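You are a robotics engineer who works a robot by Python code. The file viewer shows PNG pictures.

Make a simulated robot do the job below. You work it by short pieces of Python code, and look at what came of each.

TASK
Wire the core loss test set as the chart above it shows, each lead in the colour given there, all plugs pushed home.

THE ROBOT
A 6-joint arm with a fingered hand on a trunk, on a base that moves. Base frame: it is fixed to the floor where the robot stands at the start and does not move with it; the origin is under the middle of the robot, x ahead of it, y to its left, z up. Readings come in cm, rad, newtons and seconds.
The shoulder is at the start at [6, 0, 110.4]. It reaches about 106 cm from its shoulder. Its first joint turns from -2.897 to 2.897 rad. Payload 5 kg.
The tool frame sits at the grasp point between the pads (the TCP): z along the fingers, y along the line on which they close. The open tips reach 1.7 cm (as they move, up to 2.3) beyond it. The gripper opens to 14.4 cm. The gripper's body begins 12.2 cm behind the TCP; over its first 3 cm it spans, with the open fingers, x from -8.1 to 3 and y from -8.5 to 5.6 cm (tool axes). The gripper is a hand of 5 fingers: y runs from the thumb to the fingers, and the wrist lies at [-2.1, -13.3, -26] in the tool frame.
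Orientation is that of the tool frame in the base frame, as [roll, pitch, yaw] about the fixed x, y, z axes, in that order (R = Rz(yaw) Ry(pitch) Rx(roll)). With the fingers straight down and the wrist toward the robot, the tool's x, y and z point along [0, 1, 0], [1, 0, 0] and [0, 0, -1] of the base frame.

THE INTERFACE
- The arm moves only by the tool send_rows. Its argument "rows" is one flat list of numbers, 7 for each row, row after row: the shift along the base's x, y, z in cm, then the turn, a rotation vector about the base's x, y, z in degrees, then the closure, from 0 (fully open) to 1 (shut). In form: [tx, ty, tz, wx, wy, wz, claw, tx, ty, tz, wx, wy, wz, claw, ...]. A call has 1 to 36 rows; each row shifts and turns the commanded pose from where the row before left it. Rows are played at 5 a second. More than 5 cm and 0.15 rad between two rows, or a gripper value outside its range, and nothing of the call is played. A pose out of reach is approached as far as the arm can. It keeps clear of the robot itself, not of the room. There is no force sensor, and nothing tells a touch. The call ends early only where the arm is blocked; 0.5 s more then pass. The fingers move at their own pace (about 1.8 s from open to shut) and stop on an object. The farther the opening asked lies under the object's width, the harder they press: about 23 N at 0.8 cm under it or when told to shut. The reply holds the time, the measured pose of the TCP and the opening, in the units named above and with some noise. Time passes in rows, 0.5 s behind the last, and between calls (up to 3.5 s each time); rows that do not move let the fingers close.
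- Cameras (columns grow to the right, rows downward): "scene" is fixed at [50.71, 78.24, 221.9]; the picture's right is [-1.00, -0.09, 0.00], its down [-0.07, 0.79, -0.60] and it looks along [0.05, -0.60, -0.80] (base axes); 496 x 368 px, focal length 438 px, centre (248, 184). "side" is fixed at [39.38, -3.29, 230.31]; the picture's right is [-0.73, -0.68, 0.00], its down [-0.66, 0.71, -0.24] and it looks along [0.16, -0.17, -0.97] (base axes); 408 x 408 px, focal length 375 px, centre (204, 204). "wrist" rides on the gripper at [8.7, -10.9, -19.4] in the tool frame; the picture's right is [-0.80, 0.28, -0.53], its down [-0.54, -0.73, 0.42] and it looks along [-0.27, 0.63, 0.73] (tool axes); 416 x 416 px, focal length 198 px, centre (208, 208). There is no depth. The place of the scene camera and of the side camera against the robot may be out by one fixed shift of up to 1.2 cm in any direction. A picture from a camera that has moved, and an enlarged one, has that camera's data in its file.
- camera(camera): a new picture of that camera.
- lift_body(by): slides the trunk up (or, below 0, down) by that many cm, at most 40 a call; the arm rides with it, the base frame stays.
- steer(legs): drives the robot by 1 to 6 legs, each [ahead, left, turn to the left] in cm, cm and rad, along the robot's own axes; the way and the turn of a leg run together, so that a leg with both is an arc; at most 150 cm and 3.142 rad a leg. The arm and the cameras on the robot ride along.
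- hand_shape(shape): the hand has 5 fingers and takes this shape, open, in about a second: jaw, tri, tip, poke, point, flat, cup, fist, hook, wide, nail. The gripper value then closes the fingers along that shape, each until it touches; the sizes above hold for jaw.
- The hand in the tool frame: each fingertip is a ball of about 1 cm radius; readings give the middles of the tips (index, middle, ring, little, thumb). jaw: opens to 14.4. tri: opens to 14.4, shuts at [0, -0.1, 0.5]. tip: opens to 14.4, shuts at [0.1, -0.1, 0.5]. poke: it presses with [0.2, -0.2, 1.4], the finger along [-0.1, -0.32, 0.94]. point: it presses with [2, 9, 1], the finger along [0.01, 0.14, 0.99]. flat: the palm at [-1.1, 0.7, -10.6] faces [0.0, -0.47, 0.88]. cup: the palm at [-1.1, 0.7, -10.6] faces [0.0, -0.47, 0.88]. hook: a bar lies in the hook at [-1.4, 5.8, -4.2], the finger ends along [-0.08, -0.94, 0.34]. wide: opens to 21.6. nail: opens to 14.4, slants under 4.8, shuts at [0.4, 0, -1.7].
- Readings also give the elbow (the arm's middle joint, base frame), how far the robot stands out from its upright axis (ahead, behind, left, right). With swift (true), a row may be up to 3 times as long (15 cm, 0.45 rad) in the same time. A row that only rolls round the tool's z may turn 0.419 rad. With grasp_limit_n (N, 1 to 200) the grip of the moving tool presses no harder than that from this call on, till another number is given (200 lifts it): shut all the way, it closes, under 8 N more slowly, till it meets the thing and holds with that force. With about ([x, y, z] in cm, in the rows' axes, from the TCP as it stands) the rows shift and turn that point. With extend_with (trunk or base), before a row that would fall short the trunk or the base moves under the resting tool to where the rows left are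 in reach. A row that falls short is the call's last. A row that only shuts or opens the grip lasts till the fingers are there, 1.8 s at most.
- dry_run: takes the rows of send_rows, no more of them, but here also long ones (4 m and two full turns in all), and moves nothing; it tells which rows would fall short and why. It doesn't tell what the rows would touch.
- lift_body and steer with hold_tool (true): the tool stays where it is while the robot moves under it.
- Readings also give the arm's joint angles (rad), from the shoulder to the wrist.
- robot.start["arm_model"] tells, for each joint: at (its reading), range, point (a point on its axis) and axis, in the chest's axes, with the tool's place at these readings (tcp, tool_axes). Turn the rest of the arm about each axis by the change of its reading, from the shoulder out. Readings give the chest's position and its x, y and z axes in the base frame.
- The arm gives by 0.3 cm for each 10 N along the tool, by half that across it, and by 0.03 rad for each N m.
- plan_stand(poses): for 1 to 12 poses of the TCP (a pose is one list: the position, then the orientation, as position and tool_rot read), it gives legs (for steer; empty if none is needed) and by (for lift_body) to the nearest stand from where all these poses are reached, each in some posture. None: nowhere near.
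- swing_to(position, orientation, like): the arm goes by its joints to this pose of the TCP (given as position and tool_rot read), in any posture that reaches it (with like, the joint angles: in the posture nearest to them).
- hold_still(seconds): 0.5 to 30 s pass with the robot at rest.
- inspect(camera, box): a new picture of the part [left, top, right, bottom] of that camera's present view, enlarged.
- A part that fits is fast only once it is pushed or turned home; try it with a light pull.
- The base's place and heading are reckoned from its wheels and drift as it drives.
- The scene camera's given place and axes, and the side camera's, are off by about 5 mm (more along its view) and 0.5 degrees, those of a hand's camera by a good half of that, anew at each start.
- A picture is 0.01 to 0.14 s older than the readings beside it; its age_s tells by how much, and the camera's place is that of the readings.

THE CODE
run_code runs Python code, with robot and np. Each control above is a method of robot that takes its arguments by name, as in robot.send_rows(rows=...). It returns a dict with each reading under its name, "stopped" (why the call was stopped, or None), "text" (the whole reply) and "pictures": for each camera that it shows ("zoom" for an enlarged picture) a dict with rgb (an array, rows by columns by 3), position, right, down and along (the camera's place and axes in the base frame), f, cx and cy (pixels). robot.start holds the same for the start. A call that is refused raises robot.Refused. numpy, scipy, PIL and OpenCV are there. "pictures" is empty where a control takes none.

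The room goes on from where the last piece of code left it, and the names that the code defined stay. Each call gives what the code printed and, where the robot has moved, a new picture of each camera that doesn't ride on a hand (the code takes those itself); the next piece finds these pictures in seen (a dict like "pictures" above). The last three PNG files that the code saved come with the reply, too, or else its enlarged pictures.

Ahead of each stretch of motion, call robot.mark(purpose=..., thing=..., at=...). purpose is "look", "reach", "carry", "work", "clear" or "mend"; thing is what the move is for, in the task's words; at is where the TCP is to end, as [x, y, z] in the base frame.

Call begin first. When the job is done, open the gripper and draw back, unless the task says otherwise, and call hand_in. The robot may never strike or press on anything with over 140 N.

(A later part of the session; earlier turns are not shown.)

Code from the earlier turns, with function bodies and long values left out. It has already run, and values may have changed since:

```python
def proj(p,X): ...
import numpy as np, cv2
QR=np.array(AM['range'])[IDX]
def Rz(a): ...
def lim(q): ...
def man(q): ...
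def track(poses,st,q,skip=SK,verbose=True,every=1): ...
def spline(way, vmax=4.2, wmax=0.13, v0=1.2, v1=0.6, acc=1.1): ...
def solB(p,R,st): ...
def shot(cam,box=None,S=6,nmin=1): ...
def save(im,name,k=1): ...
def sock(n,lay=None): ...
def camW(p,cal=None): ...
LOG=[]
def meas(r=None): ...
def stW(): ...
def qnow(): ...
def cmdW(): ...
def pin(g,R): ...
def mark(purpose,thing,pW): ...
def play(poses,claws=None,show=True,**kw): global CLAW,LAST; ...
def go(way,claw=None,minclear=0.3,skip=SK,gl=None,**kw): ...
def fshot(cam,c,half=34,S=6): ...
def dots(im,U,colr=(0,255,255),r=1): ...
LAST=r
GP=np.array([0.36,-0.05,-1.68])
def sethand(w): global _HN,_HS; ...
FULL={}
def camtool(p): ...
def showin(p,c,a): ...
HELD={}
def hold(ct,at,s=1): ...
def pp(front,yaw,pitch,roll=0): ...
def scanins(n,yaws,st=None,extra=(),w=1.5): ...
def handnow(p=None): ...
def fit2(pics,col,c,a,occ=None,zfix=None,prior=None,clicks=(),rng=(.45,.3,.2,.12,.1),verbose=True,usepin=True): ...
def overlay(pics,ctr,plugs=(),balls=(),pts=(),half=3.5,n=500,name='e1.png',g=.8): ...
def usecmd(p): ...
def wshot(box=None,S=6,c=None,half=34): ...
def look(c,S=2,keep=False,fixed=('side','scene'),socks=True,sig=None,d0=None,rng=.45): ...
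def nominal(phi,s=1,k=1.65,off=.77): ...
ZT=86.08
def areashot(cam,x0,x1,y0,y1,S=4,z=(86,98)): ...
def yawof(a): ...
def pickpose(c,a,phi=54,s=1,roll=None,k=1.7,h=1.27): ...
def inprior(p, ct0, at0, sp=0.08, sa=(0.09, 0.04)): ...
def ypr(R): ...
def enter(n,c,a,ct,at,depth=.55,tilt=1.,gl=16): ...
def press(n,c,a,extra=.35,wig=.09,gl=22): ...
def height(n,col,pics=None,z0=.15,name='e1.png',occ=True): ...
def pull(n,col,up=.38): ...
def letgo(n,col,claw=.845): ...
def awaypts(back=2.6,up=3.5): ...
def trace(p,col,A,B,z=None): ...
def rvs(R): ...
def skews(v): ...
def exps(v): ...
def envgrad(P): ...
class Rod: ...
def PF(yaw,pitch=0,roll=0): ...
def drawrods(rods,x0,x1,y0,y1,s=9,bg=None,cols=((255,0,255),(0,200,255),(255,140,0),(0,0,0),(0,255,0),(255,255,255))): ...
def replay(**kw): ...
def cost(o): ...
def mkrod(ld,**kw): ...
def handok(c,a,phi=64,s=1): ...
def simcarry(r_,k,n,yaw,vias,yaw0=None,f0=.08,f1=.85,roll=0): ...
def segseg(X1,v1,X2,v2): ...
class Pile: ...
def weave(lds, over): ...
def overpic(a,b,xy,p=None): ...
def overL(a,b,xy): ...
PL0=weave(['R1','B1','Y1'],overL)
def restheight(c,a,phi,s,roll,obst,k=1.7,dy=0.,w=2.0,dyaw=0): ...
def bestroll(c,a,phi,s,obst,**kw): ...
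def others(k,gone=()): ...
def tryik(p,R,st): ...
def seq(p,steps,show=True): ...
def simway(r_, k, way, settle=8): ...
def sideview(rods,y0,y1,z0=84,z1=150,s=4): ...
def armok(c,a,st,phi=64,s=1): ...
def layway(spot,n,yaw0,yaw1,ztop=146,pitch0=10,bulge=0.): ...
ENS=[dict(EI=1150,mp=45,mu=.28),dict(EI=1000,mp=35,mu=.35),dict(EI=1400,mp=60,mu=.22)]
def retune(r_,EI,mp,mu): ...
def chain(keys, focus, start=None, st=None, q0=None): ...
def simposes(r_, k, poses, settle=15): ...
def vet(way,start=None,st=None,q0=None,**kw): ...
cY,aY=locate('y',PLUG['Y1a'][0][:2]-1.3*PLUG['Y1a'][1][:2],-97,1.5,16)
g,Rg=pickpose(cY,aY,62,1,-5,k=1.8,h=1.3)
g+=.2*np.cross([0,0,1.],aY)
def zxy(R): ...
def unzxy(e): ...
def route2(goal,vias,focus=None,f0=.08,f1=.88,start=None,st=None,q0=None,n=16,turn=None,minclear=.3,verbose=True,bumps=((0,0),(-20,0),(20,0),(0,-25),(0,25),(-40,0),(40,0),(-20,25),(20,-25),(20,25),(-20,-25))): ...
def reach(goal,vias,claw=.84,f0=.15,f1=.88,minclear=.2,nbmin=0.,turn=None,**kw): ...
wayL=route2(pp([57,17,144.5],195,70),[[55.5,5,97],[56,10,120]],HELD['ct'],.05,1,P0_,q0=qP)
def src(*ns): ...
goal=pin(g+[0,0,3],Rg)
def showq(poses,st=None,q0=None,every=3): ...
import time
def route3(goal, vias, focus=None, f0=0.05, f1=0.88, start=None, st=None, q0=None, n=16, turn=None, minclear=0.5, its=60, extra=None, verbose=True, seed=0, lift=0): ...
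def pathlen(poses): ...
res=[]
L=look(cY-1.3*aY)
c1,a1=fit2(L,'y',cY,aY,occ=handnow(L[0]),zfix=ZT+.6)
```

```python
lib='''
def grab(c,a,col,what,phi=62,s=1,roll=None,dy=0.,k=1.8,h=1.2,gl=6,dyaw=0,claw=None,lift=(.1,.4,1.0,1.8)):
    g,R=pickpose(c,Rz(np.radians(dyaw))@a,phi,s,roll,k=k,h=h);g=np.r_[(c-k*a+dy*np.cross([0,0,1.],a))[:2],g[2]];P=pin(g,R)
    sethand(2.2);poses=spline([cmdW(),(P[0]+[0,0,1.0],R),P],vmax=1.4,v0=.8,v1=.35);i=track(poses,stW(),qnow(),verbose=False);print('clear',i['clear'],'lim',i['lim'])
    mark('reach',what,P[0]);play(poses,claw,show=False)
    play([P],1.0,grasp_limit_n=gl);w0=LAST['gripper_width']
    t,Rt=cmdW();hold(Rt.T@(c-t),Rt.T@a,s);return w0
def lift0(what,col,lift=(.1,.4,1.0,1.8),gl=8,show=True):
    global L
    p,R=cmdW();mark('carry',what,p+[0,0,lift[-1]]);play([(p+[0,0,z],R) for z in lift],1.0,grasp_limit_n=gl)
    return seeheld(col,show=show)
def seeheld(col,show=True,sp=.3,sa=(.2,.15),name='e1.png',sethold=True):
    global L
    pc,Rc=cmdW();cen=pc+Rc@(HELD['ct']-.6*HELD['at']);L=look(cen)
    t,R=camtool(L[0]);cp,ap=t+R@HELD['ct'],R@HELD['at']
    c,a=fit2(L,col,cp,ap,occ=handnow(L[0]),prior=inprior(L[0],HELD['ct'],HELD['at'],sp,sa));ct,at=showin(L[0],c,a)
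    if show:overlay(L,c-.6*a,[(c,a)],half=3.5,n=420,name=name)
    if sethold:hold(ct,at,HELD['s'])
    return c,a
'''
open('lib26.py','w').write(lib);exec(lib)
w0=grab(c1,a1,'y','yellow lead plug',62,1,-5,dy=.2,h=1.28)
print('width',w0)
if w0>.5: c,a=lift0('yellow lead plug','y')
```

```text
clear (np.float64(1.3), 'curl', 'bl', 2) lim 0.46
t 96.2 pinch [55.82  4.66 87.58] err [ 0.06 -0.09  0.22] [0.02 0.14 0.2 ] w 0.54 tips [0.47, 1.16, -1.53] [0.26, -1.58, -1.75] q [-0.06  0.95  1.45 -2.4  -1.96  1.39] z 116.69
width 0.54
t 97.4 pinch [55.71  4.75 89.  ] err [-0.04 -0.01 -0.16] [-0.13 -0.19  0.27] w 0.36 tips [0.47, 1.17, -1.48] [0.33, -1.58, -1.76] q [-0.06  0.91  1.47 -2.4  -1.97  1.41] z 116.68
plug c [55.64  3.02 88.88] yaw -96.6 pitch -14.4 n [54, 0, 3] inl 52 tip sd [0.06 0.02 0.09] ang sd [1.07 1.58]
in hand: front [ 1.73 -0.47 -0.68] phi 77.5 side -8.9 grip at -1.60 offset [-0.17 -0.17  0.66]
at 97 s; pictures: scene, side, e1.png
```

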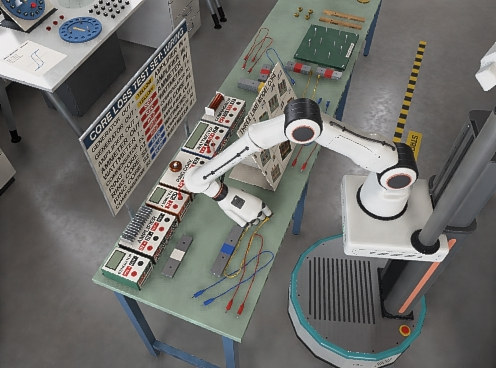

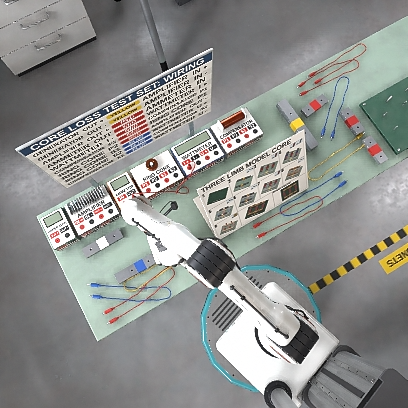

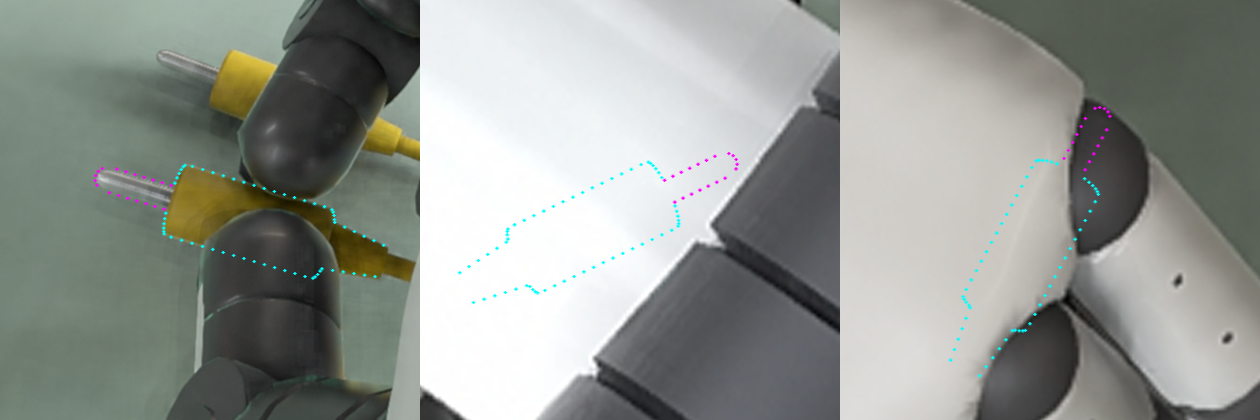

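```python
for r in LOG: print(r['t'],r['gripper_width'],r['shape'],r['fingertips'][0],r['fingertips'][4],'z %.1f'%meas(r)[0][2])
w=wshot(S=2);save(w['rgb'],'s1.png')
a_=fshot('scene',c,half=25);save(a_['rgb'],'s2.png',2)
```

```text
13.1 3.33 tip [0.15, 2.33, 0.41] [0.05, -2.83, 0.46] z 90.9
14.4 1.95 tip [0.15, 1.89, 0.58] [0.21, -1.98, 0.42] z 87.7
15.1 1.95 tip [0.15, 1.89, 0.58] [0.13, -1.94, 0.37] z 87.6
16.6 0.57 tip [0.24, 1.15, 0.54] [0.23, -1.24, 0.43] z 87.7
18.1 0.0 tip [0.18, 0.83, 0.6] [-0.02, -0.9, 0.37] z 90.4
21.9 2.36 nail [0.3, 2.14, -1.49] [0.31, -2.22, -1.84] z 90.4
23.6 2.18 nail [0.43, 2.09, -1.59] [0.36, -2.18, -1.8] z 85.9
25.3 0.55 nail [0.49, 1.18, -1.68] [0.38, -1.45, -1.78] z 86.0
26.5 0.49 nail [0.49, 1.38, -1.5] [0.38, -1.45, -1.78] z 88.4
27.5 0.42 nail [0.44, 1.21, -1.45] [0.38, -1.45, -1.78] z 88.4
32.5 0.38 nail [0.44, 1.21, -1.45] [0.35, -1.55, -1.8] z 95.1
34.1 0.39 nail [0.5, 1.14, -1.61] [0.35, -1.53, -1.69] z 95.1
36.2 0.37 nail [0.46, 1.26, -1.61] [0.25, -1.57, -1.76] z 95.2
37.6 0.39 nail [0.46, 1.26, -1.61] [0.35, -1.49, -1.73] z 94.9
38.8 0.39 nail [0.46, 1.26, -1.61] [0.32, -1.49, -1.72] z 94.0
40.4 0.26 nail [0.49, 1.18, -1.47] [0.18, -1.46, -1.81] z 93.5
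41.0 0.28 nail [0.49, 1.18, -1.47] [0.11, -1.39, -1.72] z 93.2
41.8 0.28 nail [0.49, 1.18, -1.47] [0.11, -1.39, -1.72] z 93.0
43.2 0.35 nail [0.49, 1.18, -1.47] [0.41, -1.6, -1.72] z 93.1
44.1 1.37 nail [0.46, 1.92, -1.5] [0.45, -2.1, -1.75] z 93.1
47.5 2.4 nail [0.32, 2.26, -1.53] [0.29, -2.2, -1.79] z 88.7
48.5 2.4 nail [0.32, 2.26, -1.53] [0.29, -2.2, -1.79] z 86.2
50.0 0.55 nail [0.48, 1.09, -1.58] [0.31, -1.73, -1.81] z 86.2
52.8 0.01 nail [0.49, 0.6, -1.64] [0.32, -1.06, -1.8] z 86.8
55.6 2.2 nail [0.49, 2.11, -1.57] [0.32, -2.17, -1.78] z 86.2
56.7 0.7 nail [0.45, 1.23, -1.62] [0.31, -1.73, -1.81] z 86.2
59.3 0.45 nail [0.44, 1.17, -1.61] [0.29, -1.45, -1.69] z 86.2
61.0 2.54 nail [0.4, 2.26, -1.54] [0.3, -2.32, -1.8] z 86.1
64.3 2.49 nail [0.4, 2.26, -1.54] [0.37, -2.26, -1.74] z 86.9
66.6 2.54 nail [0.4, 2.26, -1.54] [0.5, -2.31, -1.66] z 85.6
68.3 0.58 nail [0.54, 0.98, -1.59] [0.42, -1.66, -1.91] z 85.5
70.2 0.51 nail [0.58, 1.04, -1.64] [0.27, -1.56, -1.87] z 87.4
75.9 0.09 nail [0.47, 0.98, -1.46] [0.29, -1.62, -1.73] z 95.3
77.5 0.09 nail [0.47, 0.98, -1.46] [0.05, -1.48, -1.74] z 94.7
79.0 0.0 nail [0.47, 0.91, -1.36] [0.05, -1.48, -1.74] z 94.3
80.6 0.0 nail [0.47, 0.91, -1.36] [-0.02, -1.5, -1.72] z 93.2
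81.6 0.0 nail [0.52, 0.85, -1.47] [0.11, -1.65, -1.73] z 93.4
83.1 2.29 nail [0.39, 2.27, -1.57] [0.34, -2.27, -1.82] z 93.3
86.8 2.29 nail [0.39, 2.27, -1.57] [0.34, -2.27, -1.82] z 102.1
93.5 2.29 nail [0.39, 2.27, -1.57] [0.34, -2.27, -1.82] z 88.6
94.5 2.34 nail [0.43, 2.15, -1.64] [0.34, -2.27, -1.82] z 85.8
96.2 0.54 nail [0.47, 1.16, -1.53] [0.26, -1.58, -1.75] z 85.9
97.4 0.36 nail [0.47, 1.17, -1.48] [0.33, -1.58, -1.76] z 87.4
at 97 s; pictures: s1.png, s2.png
```

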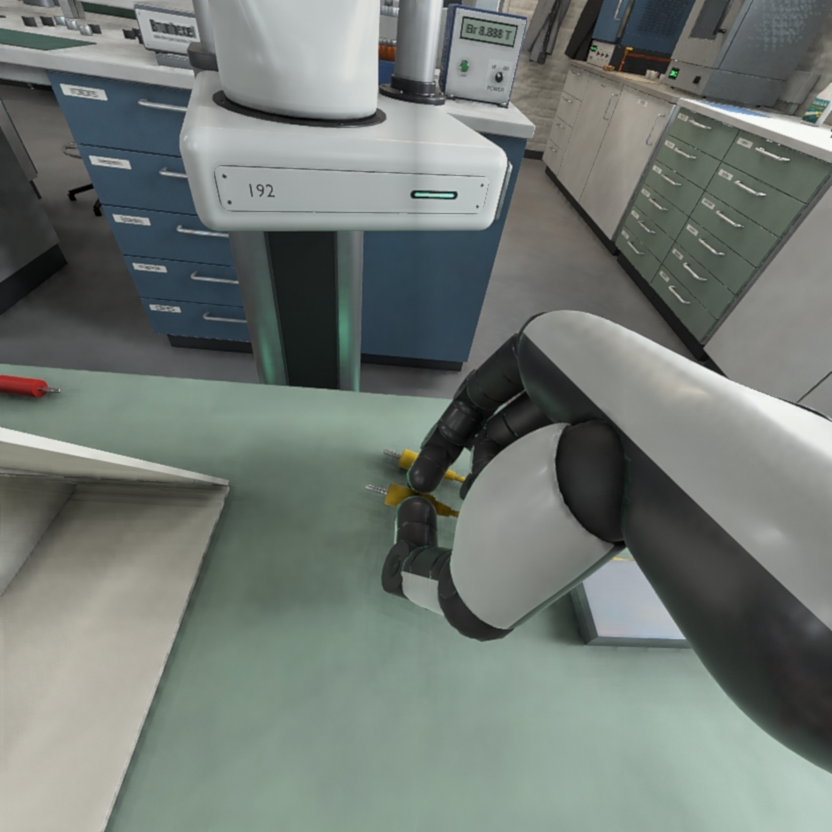

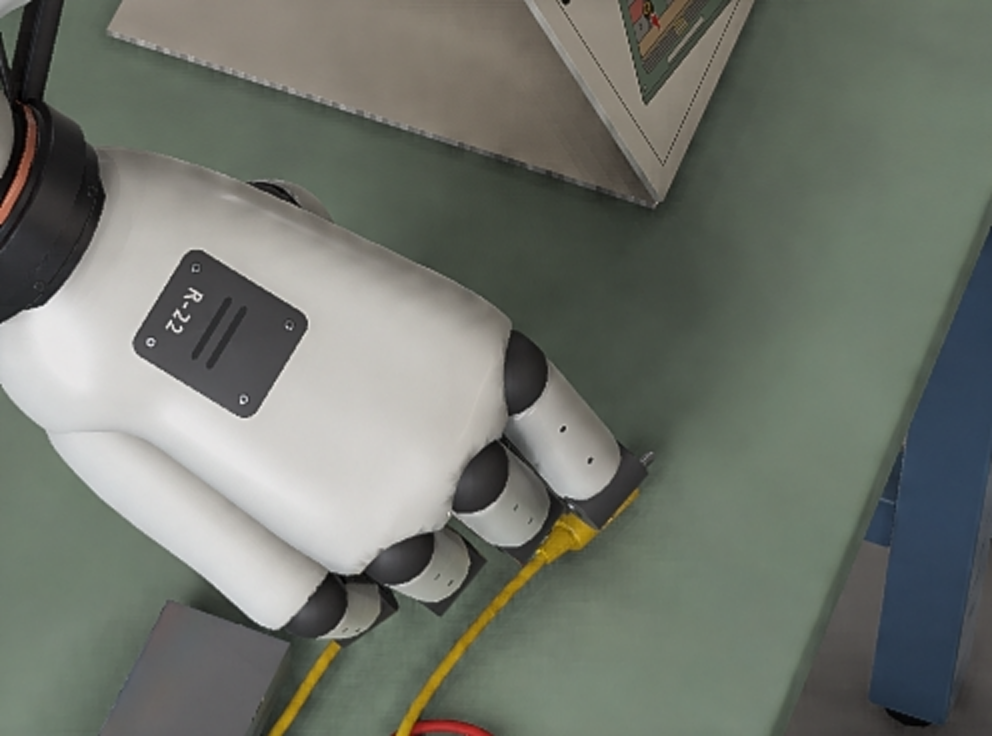

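```python
src('fit2','model')
t,R=camtool(L[0])
for sidesd in (.02,.05,.3):
    def pr(c,a):
        at=R.T@a;ct=R.T@(c-t);return np.r_[at[1]/sidesd,(ct[1]+.2)/.3]
    c,a=fit2(L[:1],'y',c,a,occ=handnow(L[0]),prior=pr);showin(L[0],c,a)
```

```text
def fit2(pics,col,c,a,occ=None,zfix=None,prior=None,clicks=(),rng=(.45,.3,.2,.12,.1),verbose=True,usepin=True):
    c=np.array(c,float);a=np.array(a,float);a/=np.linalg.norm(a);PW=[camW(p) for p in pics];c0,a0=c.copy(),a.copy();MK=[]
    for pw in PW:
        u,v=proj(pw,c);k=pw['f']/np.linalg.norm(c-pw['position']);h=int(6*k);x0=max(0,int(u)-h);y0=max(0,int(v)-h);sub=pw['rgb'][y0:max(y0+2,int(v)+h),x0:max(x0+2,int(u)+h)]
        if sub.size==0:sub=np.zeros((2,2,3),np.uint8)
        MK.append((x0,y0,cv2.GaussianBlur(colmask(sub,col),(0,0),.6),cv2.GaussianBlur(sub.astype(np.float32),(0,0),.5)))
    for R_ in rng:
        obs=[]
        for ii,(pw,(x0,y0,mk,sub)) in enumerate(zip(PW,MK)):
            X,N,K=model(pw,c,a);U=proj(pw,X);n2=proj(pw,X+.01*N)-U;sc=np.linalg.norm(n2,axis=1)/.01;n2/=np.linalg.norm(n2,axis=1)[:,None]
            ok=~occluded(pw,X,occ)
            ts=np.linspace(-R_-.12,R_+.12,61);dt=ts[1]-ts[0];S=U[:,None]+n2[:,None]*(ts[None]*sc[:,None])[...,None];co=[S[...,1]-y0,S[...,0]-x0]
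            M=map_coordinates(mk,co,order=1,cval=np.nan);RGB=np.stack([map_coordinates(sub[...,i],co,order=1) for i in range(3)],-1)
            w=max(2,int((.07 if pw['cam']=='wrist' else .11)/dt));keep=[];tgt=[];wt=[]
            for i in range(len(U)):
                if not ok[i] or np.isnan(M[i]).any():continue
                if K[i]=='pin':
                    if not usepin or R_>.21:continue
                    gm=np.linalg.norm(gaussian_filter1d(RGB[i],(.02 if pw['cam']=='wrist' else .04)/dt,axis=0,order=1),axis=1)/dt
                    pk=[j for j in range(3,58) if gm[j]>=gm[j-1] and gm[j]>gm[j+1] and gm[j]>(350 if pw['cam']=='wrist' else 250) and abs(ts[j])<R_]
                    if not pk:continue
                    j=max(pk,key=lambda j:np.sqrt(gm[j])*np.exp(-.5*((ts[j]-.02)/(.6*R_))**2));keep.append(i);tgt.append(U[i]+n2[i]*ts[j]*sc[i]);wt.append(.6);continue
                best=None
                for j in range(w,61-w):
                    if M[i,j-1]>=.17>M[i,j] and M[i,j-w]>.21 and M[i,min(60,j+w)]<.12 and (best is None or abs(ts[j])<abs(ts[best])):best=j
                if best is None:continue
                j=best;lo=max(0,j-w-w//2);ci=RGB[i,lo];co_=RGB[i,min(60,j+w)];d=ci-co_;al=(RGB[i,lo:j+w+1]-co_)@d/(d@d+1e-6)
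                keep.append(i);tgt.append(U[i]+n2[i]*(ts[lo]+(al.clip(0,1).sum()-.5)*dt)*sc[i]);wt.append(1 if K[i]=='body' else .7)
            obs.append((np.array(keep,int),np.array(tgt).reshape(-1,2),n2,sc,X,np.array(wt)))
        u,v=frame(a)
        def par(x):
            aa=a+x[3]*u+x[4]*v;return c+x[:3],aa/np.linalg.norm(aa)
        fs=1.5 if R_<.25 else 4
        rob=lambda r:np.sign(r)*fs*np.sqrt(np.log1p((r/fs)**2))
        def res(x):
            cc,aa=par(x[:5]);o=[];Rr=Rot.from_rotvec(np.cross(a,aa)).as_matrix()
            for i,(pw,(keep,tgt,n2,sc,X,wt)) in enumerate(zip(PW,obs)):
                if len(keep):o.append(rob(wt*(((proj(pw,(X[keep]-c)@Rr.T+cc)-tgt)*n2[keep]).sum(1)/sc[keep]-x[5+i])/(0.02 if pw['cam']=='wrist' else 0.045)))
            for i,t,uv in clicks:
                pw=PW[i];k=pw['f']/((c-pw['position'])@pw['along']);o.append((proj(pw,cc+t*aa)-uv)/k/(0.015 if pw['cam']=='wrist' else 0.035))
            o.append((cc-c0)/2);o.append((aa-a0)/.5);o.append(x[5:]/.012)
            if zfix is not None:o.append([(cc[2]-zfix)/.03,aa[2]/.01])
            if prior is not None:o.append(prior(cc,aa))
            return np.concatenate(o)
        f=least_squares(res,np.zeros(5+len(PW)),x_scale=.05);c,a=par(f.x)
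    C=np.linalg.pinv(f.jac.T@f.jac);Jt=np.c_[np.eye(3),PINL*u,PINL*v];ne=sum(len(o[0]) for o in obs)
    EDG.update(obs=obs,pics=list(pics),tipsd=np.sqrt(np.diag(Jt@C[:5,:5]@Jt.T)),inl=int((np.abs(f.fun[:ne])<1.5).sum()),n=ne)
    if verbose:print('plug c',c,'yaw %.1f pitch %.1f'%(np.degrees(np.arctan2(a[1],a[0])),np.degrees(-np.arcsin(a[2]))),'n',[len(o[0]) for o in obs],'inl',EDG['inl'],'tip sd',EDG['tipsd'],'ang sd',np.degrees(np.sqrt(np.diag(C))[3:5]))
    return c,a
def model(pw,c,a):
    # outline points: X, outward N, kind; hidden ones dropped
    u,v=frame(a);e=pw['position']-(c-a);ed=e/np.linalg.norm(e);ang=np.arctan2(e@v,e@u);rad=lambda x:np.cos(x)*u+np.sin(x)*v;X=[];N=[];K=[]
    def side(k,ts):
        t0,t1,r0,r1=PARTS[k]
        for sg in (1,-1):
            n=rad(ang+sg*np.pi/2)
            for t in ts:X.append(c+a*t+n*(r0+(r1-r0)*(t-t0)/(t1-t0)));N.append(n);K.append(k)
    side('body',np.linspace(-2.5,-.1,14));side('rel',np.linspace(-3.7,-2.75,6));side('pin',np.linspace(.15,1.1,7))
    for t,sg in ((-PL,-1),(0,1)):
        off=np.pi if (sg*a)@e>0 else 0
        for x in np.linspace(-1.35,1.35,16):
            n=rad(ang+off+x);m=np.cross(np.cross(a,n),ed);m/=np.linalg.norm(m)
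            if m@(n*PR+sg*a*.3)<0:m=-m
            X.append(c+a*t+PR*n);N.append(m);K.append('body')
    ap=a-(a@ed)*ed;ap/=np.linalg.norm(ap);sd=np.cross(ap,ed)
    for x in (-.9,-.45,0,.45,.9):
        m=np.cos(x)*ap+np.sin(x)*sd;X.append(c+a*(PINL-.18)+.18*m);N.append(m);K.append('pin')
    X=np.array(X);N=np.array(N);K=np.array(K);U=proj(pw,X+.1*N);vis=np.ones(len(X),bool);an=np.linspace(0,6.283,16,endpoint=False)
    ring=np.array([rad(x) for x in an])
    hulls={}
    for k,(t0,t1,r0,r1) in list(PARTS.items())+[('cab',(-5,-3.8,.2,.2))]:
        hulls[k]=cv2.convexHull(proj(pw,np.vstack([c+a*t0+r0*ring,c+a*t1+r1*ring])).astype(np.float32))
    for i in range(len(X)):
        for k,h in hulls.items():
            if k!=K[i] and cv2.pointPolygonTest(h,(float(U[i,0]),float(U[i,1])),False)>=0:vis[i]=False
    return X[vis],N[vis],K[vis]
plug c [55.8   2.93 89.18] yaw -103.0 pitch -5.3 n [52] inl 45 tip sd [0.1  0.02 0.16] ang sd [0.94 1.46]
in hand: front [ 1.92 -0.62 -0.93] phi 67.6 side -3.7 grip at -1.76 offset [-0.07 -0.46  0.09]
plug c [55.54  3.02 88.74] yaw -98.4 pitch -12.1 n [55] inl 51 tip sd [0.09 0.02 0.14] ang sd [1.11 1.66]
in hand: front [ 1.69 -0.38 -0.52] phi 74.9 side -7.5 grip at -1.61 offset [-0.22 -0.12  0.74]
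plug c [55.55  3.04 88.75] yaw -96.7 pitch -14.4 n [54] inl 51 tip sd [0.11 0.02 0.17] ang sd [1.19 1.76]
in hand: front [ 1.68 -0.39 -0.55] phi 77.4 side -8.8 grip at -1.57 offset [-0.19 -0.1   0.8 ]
at 97 s; pictures: none, as the robot has not moved
```

```python
print(QR)
hold(np.array([1.78,-.45,-.7]),np.array([np.sin(np.radians(72)),-.09,np.cos(np.radians(72))]),1)
sethand(.9);P1=vet(wayL,q0=qnow())
i=track(P1,stW(),qnow(),verbose=False)
for k in range(0,len(P1),2):print(k,np.round(P1[k][0]+P1[k][1]@GP,1),ypr(P1[k][1]),i['qs'][k])
for pitch in (-70,-45,-20,0,20,45,70):
    print(pitch,end=': ')
    for yaw in range(120,381,30):
        zz={-70:151,-45:149,-20:146,0:144,20:142,45:141,70:140}[pitch]
        q=solB(*pp([57,15,zz],yaw,pitch),stW());print('%d:%s'%(yaw,'--' if q is None else '%.2f/%.0f'%(lim(q),man(q))),end='  ')
    print()
```

```text
[[-2.86  2.86]
 [-1.47  2.06]
 [ 0.03  2.57]
 [-2.86  2.86]
 [-2.86  2.86]
 [-3.    3.  ]]
n 19 lim 0.50 man 9.3 jump 0.11 clear (np.float64(4.2), 'curl', 'bl', 0) seated 14.97
0 [55.8  5.1 90.8] (-102, -9, -6) [-0.06  0.88  1.47 -2.36 -2.02  1.43]
2 [56.2  6.5 97.1] (-105, -5, -5) [-0.05  0.76  1.49 -2.24 -2.11  1.49]
4 [ 56.5   8.  105. ] (-113, 4, -4) [ 0.02  0.56  1.54 -2.08 -2.14  1.52]
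6 [ 56.7   9.1 112.4] (-121, 15, -2) [ 0.09  0.37  1.61 -1.95 -2.1   1.51]
8 [ 56.8  10.2 119.1] (-130, 26, 0) [ 0.15  0.18  1.68 -1.87 -2.    1.48]
10 [ 56.8  11.5 125.7] (-140, 37, 1) [ 0.19 -0.02  1.75 -1.82 -1.86  1.45]
12 [ 56.8  13.1 132.7] (-149, 48, 3) [ 0.18 -0.2   1.8  -1.82 -1.67  1.45]
14 [ 56.8  14.9 139.6] (-157, 57, 4) [ 0.12 -0.32  1.78 -1.91 -1.47  1.49]
16 [ 56.9  16.3 144.2] (-161, 62, 4) [ 0.06 -0.36  1.73 -2.   -1.37  1.56]
18 [ 57.   17.  146.4] (-163, 64, 5) [ 0.02 -0.36  1.68 -2.05 -1.33  1.6 ]
-70: 120:0.33/13  150:0.30/8  180:--  210:--  240:--  270:--  300:--  330:--  360:0.32/9  
-45: 120:0.25/12  150:0.42/8  180:--  210:--  240:--  270:--  300:--  330:--  360:-0.03/9  
-20: 120:0.17/11  150:0.14/8  180:--  210:--  240:--  270:--  300:--  330:--  360:-0.04/6  
0: 120:0.17/11  150:-0.12/9  180:-0.12/5  210:--  240:--  270:--  300:--  330:--  360:--  
20: 120:0.07/11  150:0.11/10  180:0.42/9  210:0.36/5  240:--  270:--  300:--  330:--  360:--  
45: 120:-0.07/12  150:-0.03/9  180:0.67/11  210:0.98/10  240:0.31/6  270:--  300:--  330:--  360:--  
70: 120:0.34/12  150:-0.06/8  180:0.48/6  210:0.70/11  240:0.62/9  270:--  300:--  330:--  360:--
at 97 s; pictures: none, as the robot has not moved
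```

```python
gl_=pp([57,17,143.5],195,50)
way=route2(gl_,[[56.4,8,104],[56.8,12,126]],f0=.08,f1=.95,minclear=1)
P1=vet(way,q0=qnow(),vmax=3.0)
zs=[(p+R@GP)[2] for p,R in P1];k=int(np.argmax(np.array(zs)>127));print(k,zs[k],ypr(P1[k][1]))
wayA=[P1[j] for j in range(2,k,3)]+[P1[k]];wayB=[P1[j] for j in range(k+3,len(P1)-1,3)]+[P1[-1]]
mark('carry','yellow lead',gl_[0]);go(wayA,gl=10,vmax=3.2)
c,a=seeheld('y')
s_=shot('scene',[130,130,330,360],4);save(s_['rgb'],'s1.png')
```

```text
route turn -61 bump 0 0 0 n 19 lim 0.5 man 9.1 jump 0.1 clear (np.float64(4.1), 'curl', 'bl', 0) q [ 0.04 -0.22  1.54 -1.99 -1.53  1.88]
n 22 lim 0.50 man 9.1 jump 0.08 clear (np.float64(4.2), 'curl', 'bl', 0) seated 14.94
13 127.24439201174285 (-147, 34, -1)
n 15 lim 0.5 clear (np.float64(4.2), 'curl', 'bl', 0)
t 100.9 pinch [ 56.93  12.34 127.16] err [ 0.1   0.05 -0.09] [-0.08  0.01  0.08] w 0.39 tips [0.47, 1.17, -1.48] [0.33, -1.58, -1.76] q [ 0.18 -0.02  1.73 -1.8  -1.84  1.61] z 116.89
sockets 5 / 5 dvW [-0.    0.02  0.02] [ 0.1  -0.06  0.04] med 0.3
plug c [ 55.99  11.52 126.03] yaw -148.5 pitch 32.3 n [48, 0, 0] inl 45 tip sd [0.06 0.2  0.21] ang sd [1.13 2.02]
in hand: front [ 1.77 -0.45 -0.78] phi 73.5 side -4.8 grip at -1.64 offset [-0.15 -0.27  0.43]
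at 101 s; pictures: scene, side, e1.png, s1.png
```

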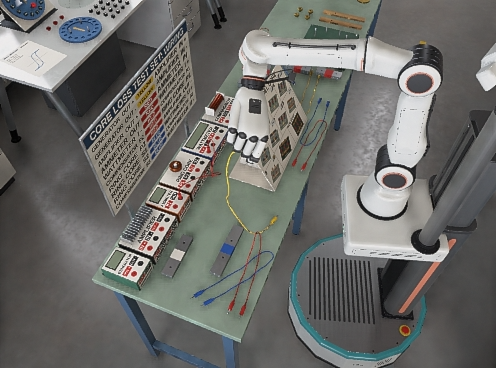

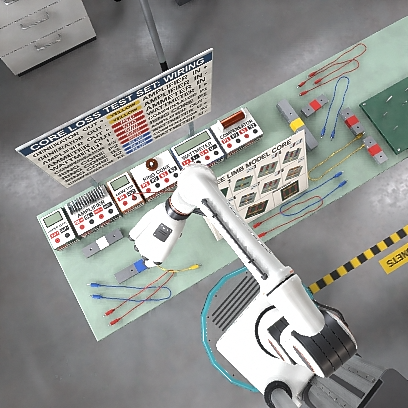

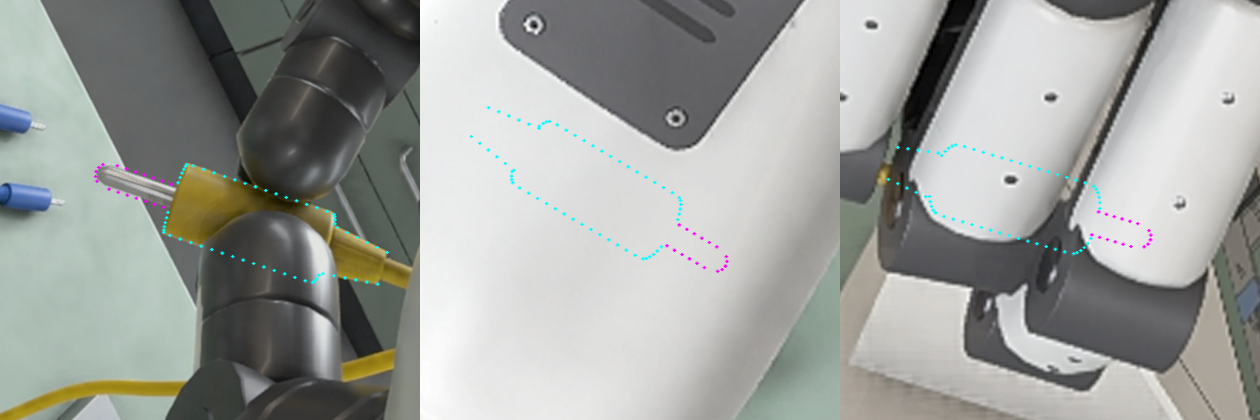

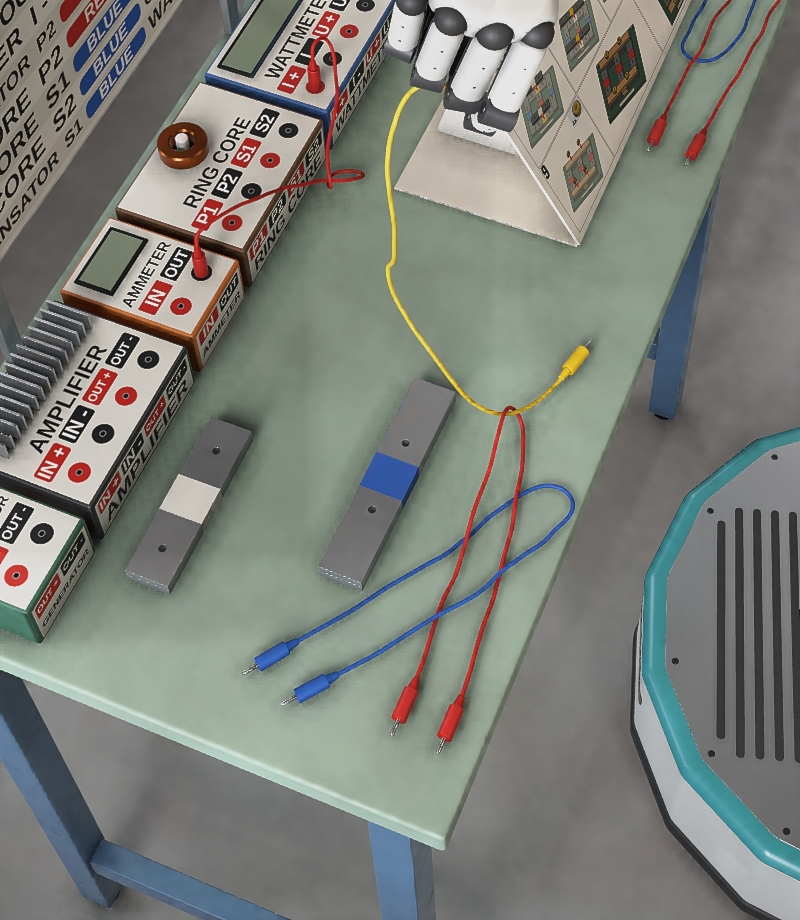

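```python
go(wayB,gl=10,vmax=2.2)
c,a=seeheld('y')
s_=shot('scene',[130,130,330,360],4);save(s_['rgb'],'s1.png');s2=shot('side',[70,190,250,350],4);save(s2['rgb'],'s2.png')
```

```text
n 10 lim 0.81 clear (np.float64(23.5), 'thumb', 'card', 0)
t 103.4 pinch [ 57.55  17.23 144.94] err [-0.07 -0.2  -0.18] [-0.06  0.28 -0.19] w 0.5 tips [0.5, 1.13, -1.58] [0.33, -1.58, -1.76] q [ 0.05 -0.22  1.54 -1.98 -1.53  1.88] z 116.89
sockets 9 / 9 dvW [-0.1  -0.05  0.07] [ 0.09  0.15 -0.11] med 0.5
plug c [ 56.69  16.87 143.69] yaw -168.7 pitch 46.5 n [48, 0, 0] inl 41 tip sd [0.17 0.19 0.17] ang sd [1.27 2.14]
in hand: front [ 1.88 -0.46 -0.94] phi 75.3 side -2.7 grip at -1.67 offset [-0.1  -0.33  0.32]
at 115 s; pictures: scene, side, e1.png, s1.png, s2.png
```

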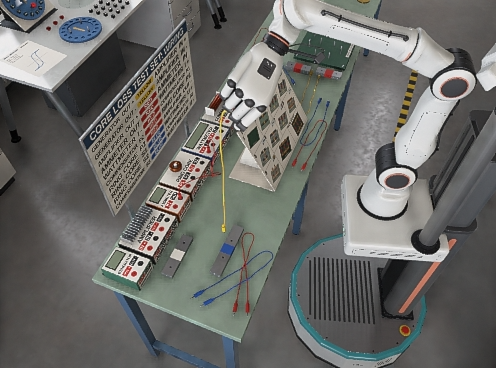

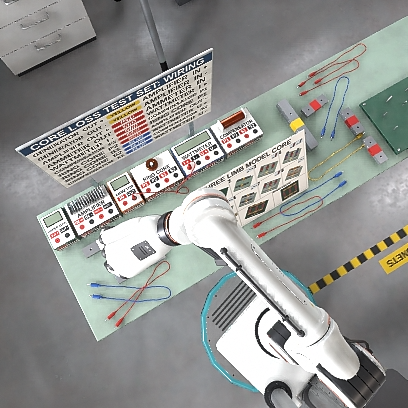

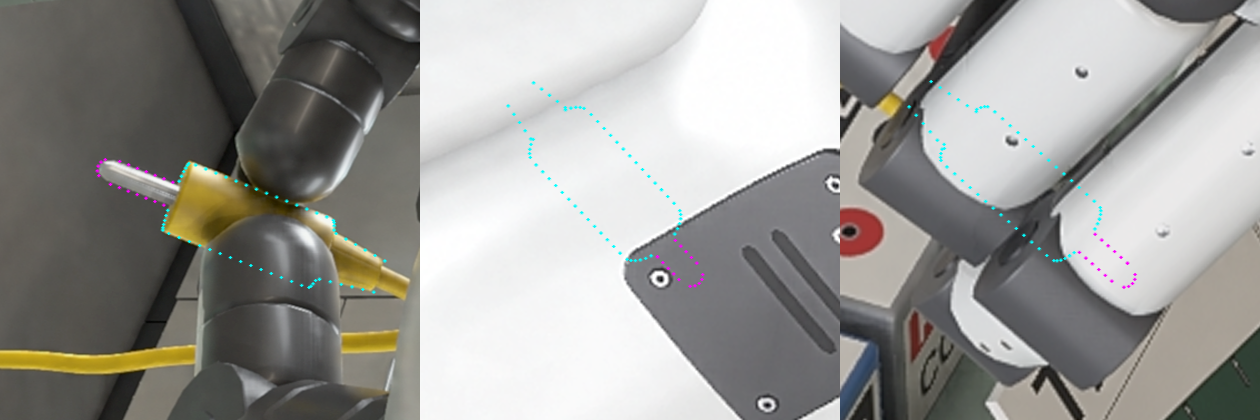

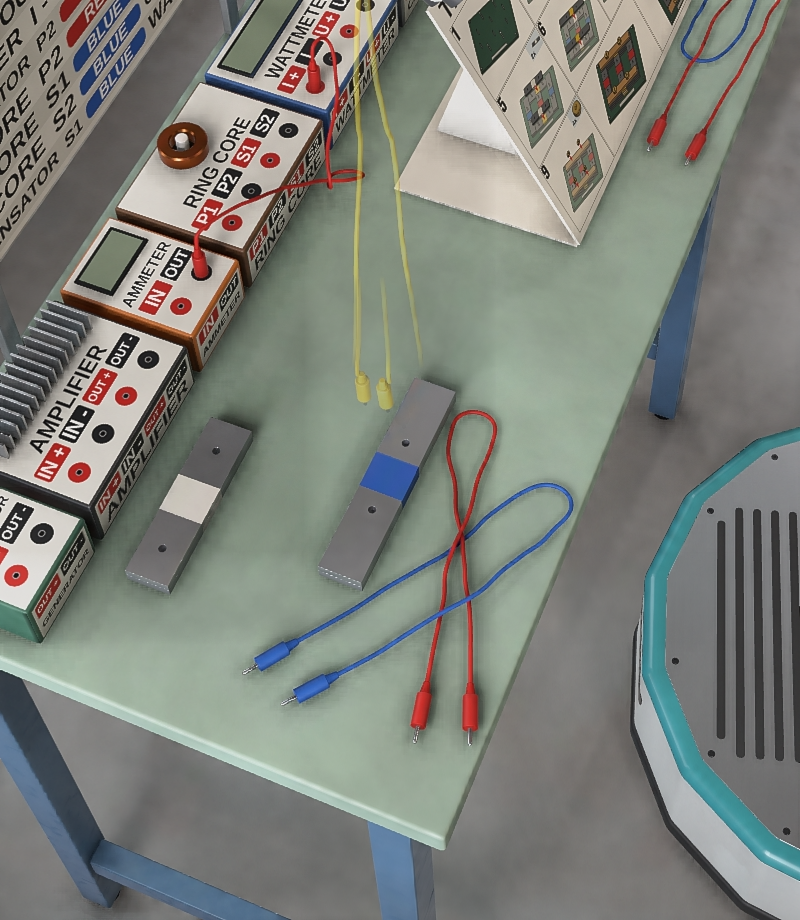

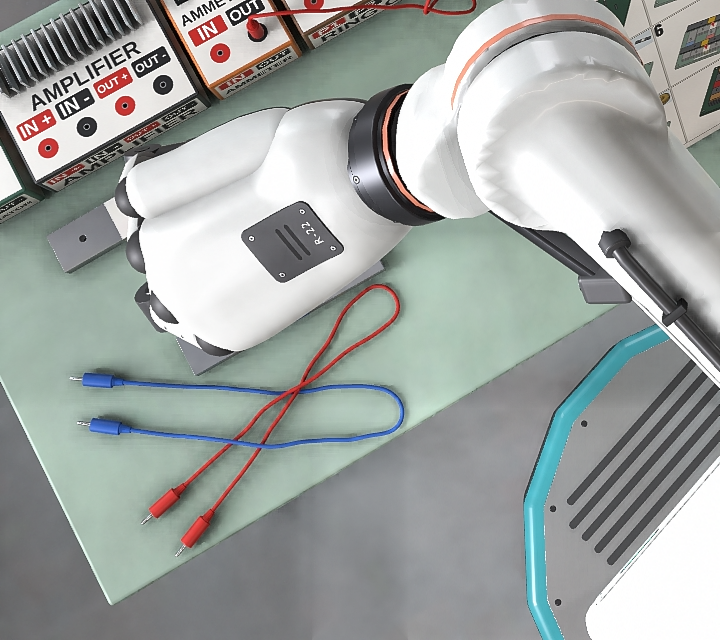

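```python
H0=dict(HELD)
for phi in (64,68,72,75):
    nominal(phi,1,1.67);print('phi',phi);scanins('AI+',[110,120,130,140,150,165,180,195],w=1.)
HELD.update(H0)
s_=shot('scene',[190,200,272,262],6);save(s_['rgb'],'s1.png')
w=wshot(S=2);save(w['rgb'],'s2.png')
```

```text
phi 64
110 lim 0.43 man 3 clear 2.1 index-fins arm 12.0 nb 20.7 thumb
120 lim 0.78 man 7 clear 2.7 index-fins arm 13.3 nb 19.9 thumb
130 lim 0.98 man 8 clear 3.0 palm-inst arm 13.7 nb 19.0 thumb
140 lim 1.08 man 8 clear 3.5 palm-inst arm 13.5 nb 18.2 thumb
150 lim 1.02 man 8 clear 4.2 palm-inst arm 12.8 nb 17.4 thumb
165 lim 0.88 man 8 clear 4.1 cam-bl arm 12.7 nb 16.4 thumb
180 lim 0.82 man 8 clear 4.1 cam-bl arm 13.2 nb 15.3 thumb
195 lim 0.86 man 8 clear 4.9 cam-bl arm 11.8 nb 13.8 thumb
phi 68
110 no ik
120 lim 0.80 man 7 clear 2.3 palm-inst arm 12.7 nb 19.9 thumb
130 lim 0.95 man 9 clear 2.5 palm-inst arm 12.7 nb 19.0 thumb
140 lim 1.05 man 9 clear 3.1 palm-inst arm 12.5 nb 18.2 thumb
150 lim 1.03 man 9 clear 3.1 cam-bl arm 11.7 nb 17.4 thumb
165 lim 0.87 man 9 clear 2.7 cam-bl arm 11.5 nb 16.4 thumb
180 lim 0.81 man 10 clear 2.7 cam-bl arm 11.9 nb 15.3 thumb
195 lim 0.84 man 9 clear 3.7 cam-bl arm 11.5 nb 13.8 thumb
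phi 72
110 no ik
120 lim 0.76 man 7 clear 1.7 palm-inst arm 11.6 nb 19.9 thumb
130 lim 0.91 man 9 clear 2.0 palm-inst arm 11.6 nb 19.1 thumb
140 lim 1.02 man 9 clear 2.7 cam-table arm 11.6 nb 18.2 thumb
150 lim 1.03 man 9 clear 1.7 cam-bl arm 10.5 nb 17.4 thumb
165 lim 0.87 man 10 clear 1.2 cam-bl arm 10.3 nb 16.4 thumb
180 lim 0.80 man 11 clear 1.2 cam-bl arm 10.7 nb 15.3 thumb
195 lim 0.83 man 10 clear 2.6 cam-bl arm 10.8 nb 13.7 thumb
phi 75
110 no ik
120 lim 0.73 man 6 clear 1.3 palm-inst arm 10.8 nb 19.9 thumb
130 lim 0.89 man 9 clear 1.6 cam-table arm 10.8 nb 19.1 thumb
140 lim 1.00 man 10 clear 1.6 cam-table arm 10.8 nb 18.2 thumb
150 lim 1.04 man 10 clear 0.8 cam-bl arm 9.7 nb 17.4 thumb
165 lim 0.87 man 11 clear 0.2 cam-bl arm 9.4 nb 16.4 thumb
180 lim 0.80 man 11 clear 0.2 cam-bl arm 9.8 nb 15.3 thumb
195 lim 0.82 man 11 clear 1.6 cam-table arm 10.0 nb 13.7 thumb
at 121 s; pictures: s1.png, s2.png
```

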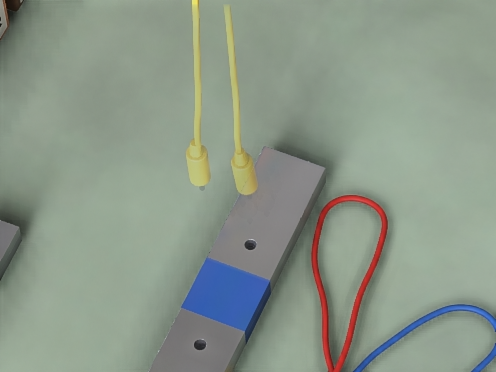

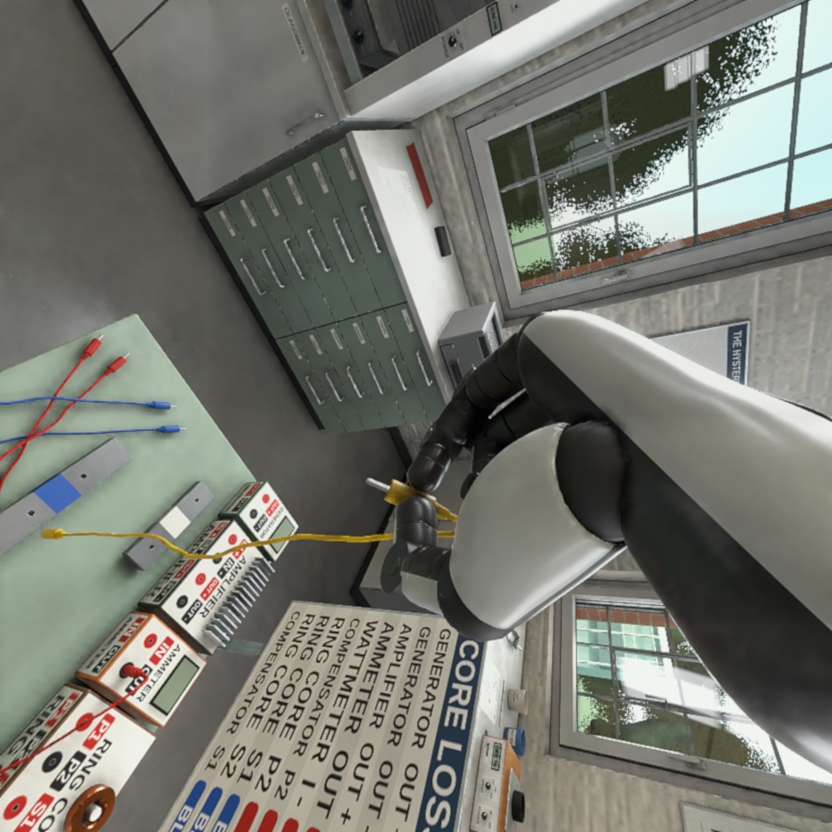

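```python
t0=time.time()
rY=PL0.R['Y1'].copy();rY.posts=[sock(n)+[0,0,.3] for n in FULL]
c0,a0=rY.plug(0);F0=rY.frame(0);off=PF(yawof(a0)).T@F0
pc,Rc=cmdW();cN=pc+Rc@HELD['ct'];FN=Rc@HELD['F']
rY.move(0,[(c0+[0,0,15],PF(250,8)@off),(np.array([56,11.5,126]),PF(212,33)@off),(cN,FN@off)],ds=1.,settle=60)
print(rY.say(1),time.time()-t0)
X=rY.nodes()[0];im=s_['rgb'].copy();dots(im,proj(camW(s_),X),(255,0,255),2);im2=w['rgb'].copy();dots(im2,proj(camW(w),X),(255,0,255),2);save(im,'s1.png');save(im2[300:760,:560],'s2.png')
```

```text
plug [64.7 19.4 93.4] yaw -62 pitch 86 apex [ 65.8  15.  123. ] 2.5842041969299316
at 121 s; pictures: s1.png, s2.png
```

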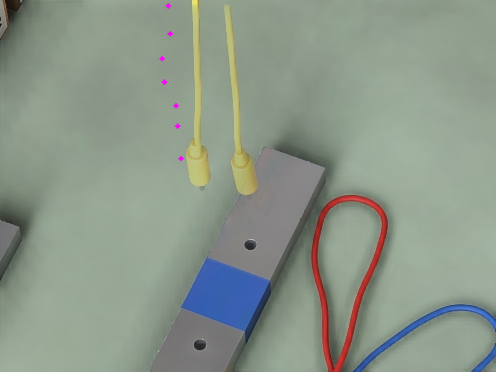

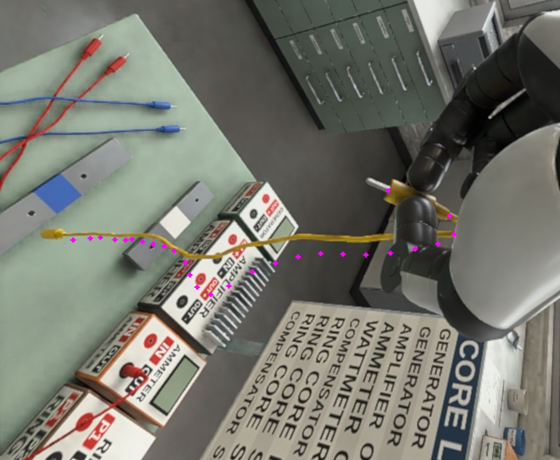

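```python
def heldoff(r_,k):
    pc,Rc=cmdW();return (Rc@HELD['F']).T@r_.frame(k)
def laykeys(spot,n,yaw1,yaw0=None,pitch0=None,hang=(6.,2.7,-50.3),back=0):
    # way of the held plug's front face that stands the hanging plug on the spot and draws the cord toward the socket
    y0,p0,_=ypr(cmdW()[1]);y0=y0%360 if yaw0 is None else yaw0;p0=p0 if pitch0 is None else pitch0
    so=sock(n);s=np.array(spot,float);zt=ZT+1.4-hang[2];out=[(np.r_[s-hang[:2],zt+2.0],y0,p0)]
    s0=s-np.array(hang[:2])
    for f,dz in ((.10,-3),(.35,-12),(.68,-24),(.95,None)):
        out.append((np.r_[s0+(so[:2]-s0)*f,zt+dz if dz is not None else so[2]+9],y0+(yaw1-y0)*min(1,f*1.1),p0+(90-p0)*min(1,f*1.05)))
    return out+[(so+[0,0,1.8],yaw1,90)]
def simkeys(r_,k,keys,off,so=None,ds=.8):
    r_=r_.copy();r_.move(k,[(c,PF(y,p)@off) for c,y,p in keys]+([(so,PF(*keys[-1][1:])@off)] if so is not None else []),ds=ds,settle=15);return r_
offY=heldoff(rY,0);t0=time.time();RES={}
for spot in ((56,2),(60,6),(54,8),(66,2),(67,14)):
    for yaw1 in (130,):
        o=[]
        for e in ENS:
            r2=retune(rY,**e);r2=simkeys(r2,0,laykeys(spot,'AI+',yaw1),offY,sock('AI+'));c2,a2=r2.plug(1);o.append(r2)
            print(spot,yaw1,r2.say(1),handok(c2,a2),armok(c2,a2,stW()))
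        RES[spot,yaw1]=o
print(time.time()-t0)
mS=areashot('scene',44,98,-12,52,3)
ims=[drawrods(o,44,98,-12,52,6,bg=mS) for o in RES.values()];save(np.hstack(ims),'s1.png')
```

```text
(56, 2) 130 plug [62.8  3.8 86.6] yaw -142 pitch -0 apex [85.1 13.5 92.7] (0.5, 'cam-card') lim 0.76 man 8 clear 0.5 cam-card
(56, 2) 130 plug [62.7  3.9 86.6] yaw -141 pitch -1 apex [84.4 13.8 92.7] (0.8, 'cam-card') lim 0.75 man 8 clear 0.8 cam-card
(56, 2) 130 plug [63.   3.8 86.6] yaw -141 pitch 0 apex [85.1 13.5 92.6] (0.9, 'cam-card') lim 0.75 man 8 clear 0.9 cam-card
(60, 6) 130 plug [66.2  6.9 86.6] yaw -141 pitch 2 apex [88.7 14.9 92.7] (1.8, 'curl-table') lim 0.72 man 6 clear 1.9 index-bl
(60, 6) 130 plug [66.1  7.  86.6] yaw -134 pitch -0 apex [87.8 17.7 92.8] (1.4, 'index-bl') lim 0.66 man 5 clear 1.4 index-bl
(60, 6) 130 plug [66.6  7.  86.5] yaw -142 pitch 3 apex [89.3 14.7 92.7] (1.8, 'curl-table') lim 0.71 man 5 clear 2.2 index-bl
(54, 8) 130 plug [60.3  8.9 86.6] yaw -153 pitch -0 apex [83.9 13.5 92.7] (-0.7, 'index-bl') lim 0.80 man 9 clear -0.6 index-bl
(54, 8) 130 plug [60.2  9.  86.6] yaw -153 pitch -1 apex [83.8 13.8 92.7] (-0.7, 'index-bl') lim 0.80 man 9 clear -0.7 index-bl
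(54, 8) 130 plug [60.9  9.  86.6] yaw -150 pitch 0 apex [84.2 13.7 92.6] (-0.8, 'index-bl') lim 0.80 man 9 clear -0.8 index-bl
(66, 2) 130 plug [72.2  3.6 86.6] yaw -120 pitch 5 apex [91.5 16.3 92.6] (-0.6, 'thumb-inst') no ik
(66, 2) 130 plug [71.9  3.4 86.6] yaw -123 pitch 6 apex [91.5 16.5 92.6] (-0.3, 'thumb-inst') no ik
(66, 2) 130 plug [72.4  3.6 86.5] yaw -130 pitch 14 apex [92.8 16.1 92.4] (-0.8, 'thumb-inst') no ik
(67, 14) 130 plug [72.4 14.4 86.5] yaw -142 pitch 20 apex [96.3 23.8 94.2] (-9, 'tilted') no ik
(67, 14) 130 plug [72.4 14.5 86.6] yaw -126 pitch 13 apex [95.2 26.7 94.7] (-0.7, 'thumb-inst') no ik
(67, 14) 130 plug [72.8 14.3 86.5] yaw -134 pitch 18 apex [95.8 19.8 92.7] (-9, 'tilted') no ik
45.348994731903076
at 121 s; pictures: s1.png
```

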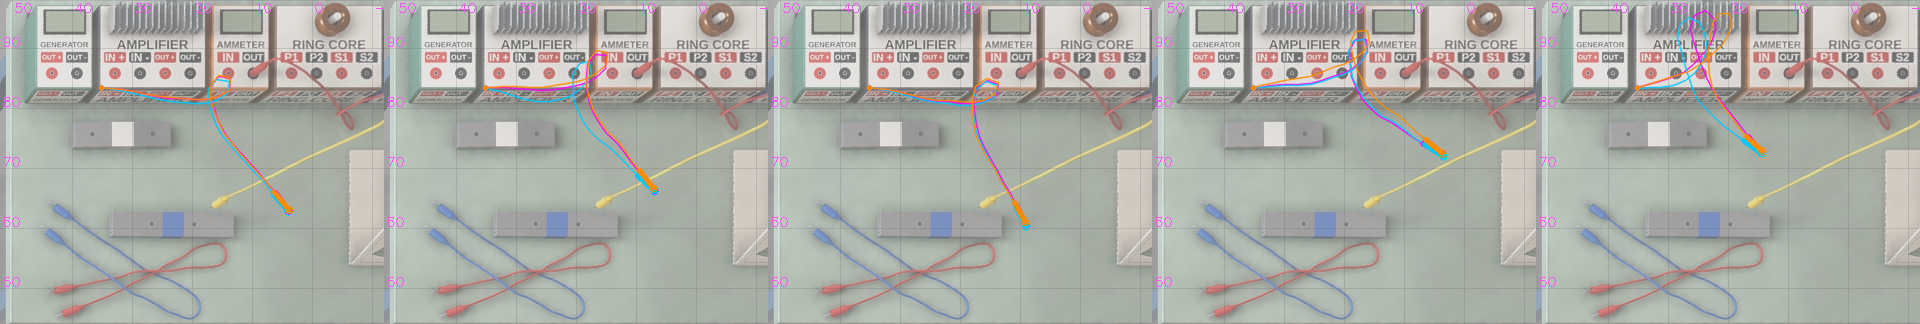

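```python
t0=time.time();RES={}
for n1,spot,yaw1 in (('G+',(57,2),140),('G+',(60,4),140),('G+',(62,0),140),('G+',(60,4),165),('AI+',(58,3),125)):
    o=[]
    for e in ENS[1:2]+[{'EI':800,'mp':45,'mu':.28}]:
        r2=retune(rY,**e);r2=simkeys(r2,0,laykeys(spot,n1,yaw1),offY,sock(n1));c2,a2=r2.plug(1);o.append(r2)
        print(n1,spot,yaw1,r2.say(1),handok(c2,a2),armok(c2,a2,stW()))
    RES[n1,spot,yaw1]=o
print(time.time()-t0)
ims=[drawrods(o,44,98,-12,52,6,bg=mS) for o in RES.values()];save(np.hstack(ims),'s1.png')
scanins('G+',[125,135,145,160,175,190],w=1.)
```

```text
G+ (57, 2) 140 plug [63.4  6.5 86.6] yaw -123 pitch -0 apex [80.8 21.7 95.1] (1.1, 'curl-bl') lim 0.71 man 6 clear 1.1 curl-bl
G+ (57, 2) 140 plug [62.1  5.3 86.6] yaw -122 pitch -0 apex [80.2 22.  92.7] (0.8, 'curl-bl') lim 0.66 man 7 clear 0.8 curl-bl
G+ (60, 4) 140 plug [65.6  7.7 86.7] yaw -124 pitch -1 apex [81.6 21.7 96.5] (0.6, 'index-bl') lim 0.60 man 5 clear 0.6 index-bl
G+ (60, 4) 140 plug [63.6  5.6 86.6] yaw -123 pitch -0 apex [80.5 21.7 95.1] (1.5, 'curl-bl') lim 0.71 man 6 clear 1.5 curl-bl
G+ (62, 0) 140 plug [67.4  4.6 86.6] yaw -120 pitch -1 apex [81.  21.6 98.5] (1.9, 'curl-table') lim 0.49 man 4 clear 3.4 index-bl
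G+ (62, 0) 140 plug [65.8  2.5 86.6] yaw -115 pitch 0 apex [80.5 21.7 95. ] (1.9, 'curl-table') lim 0.62 man 6 clear 3.6 curl-bl
G+ (60, 4) 165 plug [65.7  8.3 86.7] yaw -125 pitch -1 apex [81.1 22.  96.1] (0.3, 'index-bl') lim 0.59 man 5 clear 0.3 index-bl
G+ (60, 4) 165 plug [63.8  5.9 86.6] yaw -122 pitch -0 apex [80.  22.1 94.9] (1.4, 'curl-bl') lim 0.70 man 6 clear 1.4 curl-bl
AI+ (58, 3) 125 plug [64.6  4.5 86.6] yaw -139 pitch 0 apex [86.4 14.5 92.7] (1.9, 'curl-table') lim 0.79 man 7 clear 2.5 fore-card
AI+ (58, 3) 125 plug [62.3  3.2 86.7] yaw -137 pitch -2 apex [82.6 14.1 92.9] (0.9, 'cam-card') lim 0.72 man 8 clear 0.9 cam-card
22.737776279449463
125 no ik
135 lim 0.65 man 5 clear 1.4 cam-table arm 10.3 nb 28.4 thumb
145 lim 0.82 man 8 clear 1.0 cam-table arm 10.3 nb 27.7 thumb
160 lim 0.97 man 9 clear 1.0 cam-table arm 10.2 nb 26.8 thumb
175 lim 1.04 man 10 clear 0.5 cam-bl arm 9.2 nb 25.8 thumb
190 lim 1.04 man 10 clear 0.7 cam-bl arm 9.2 nb 22.7 cam
at 121 s; pictures: s1.png
```

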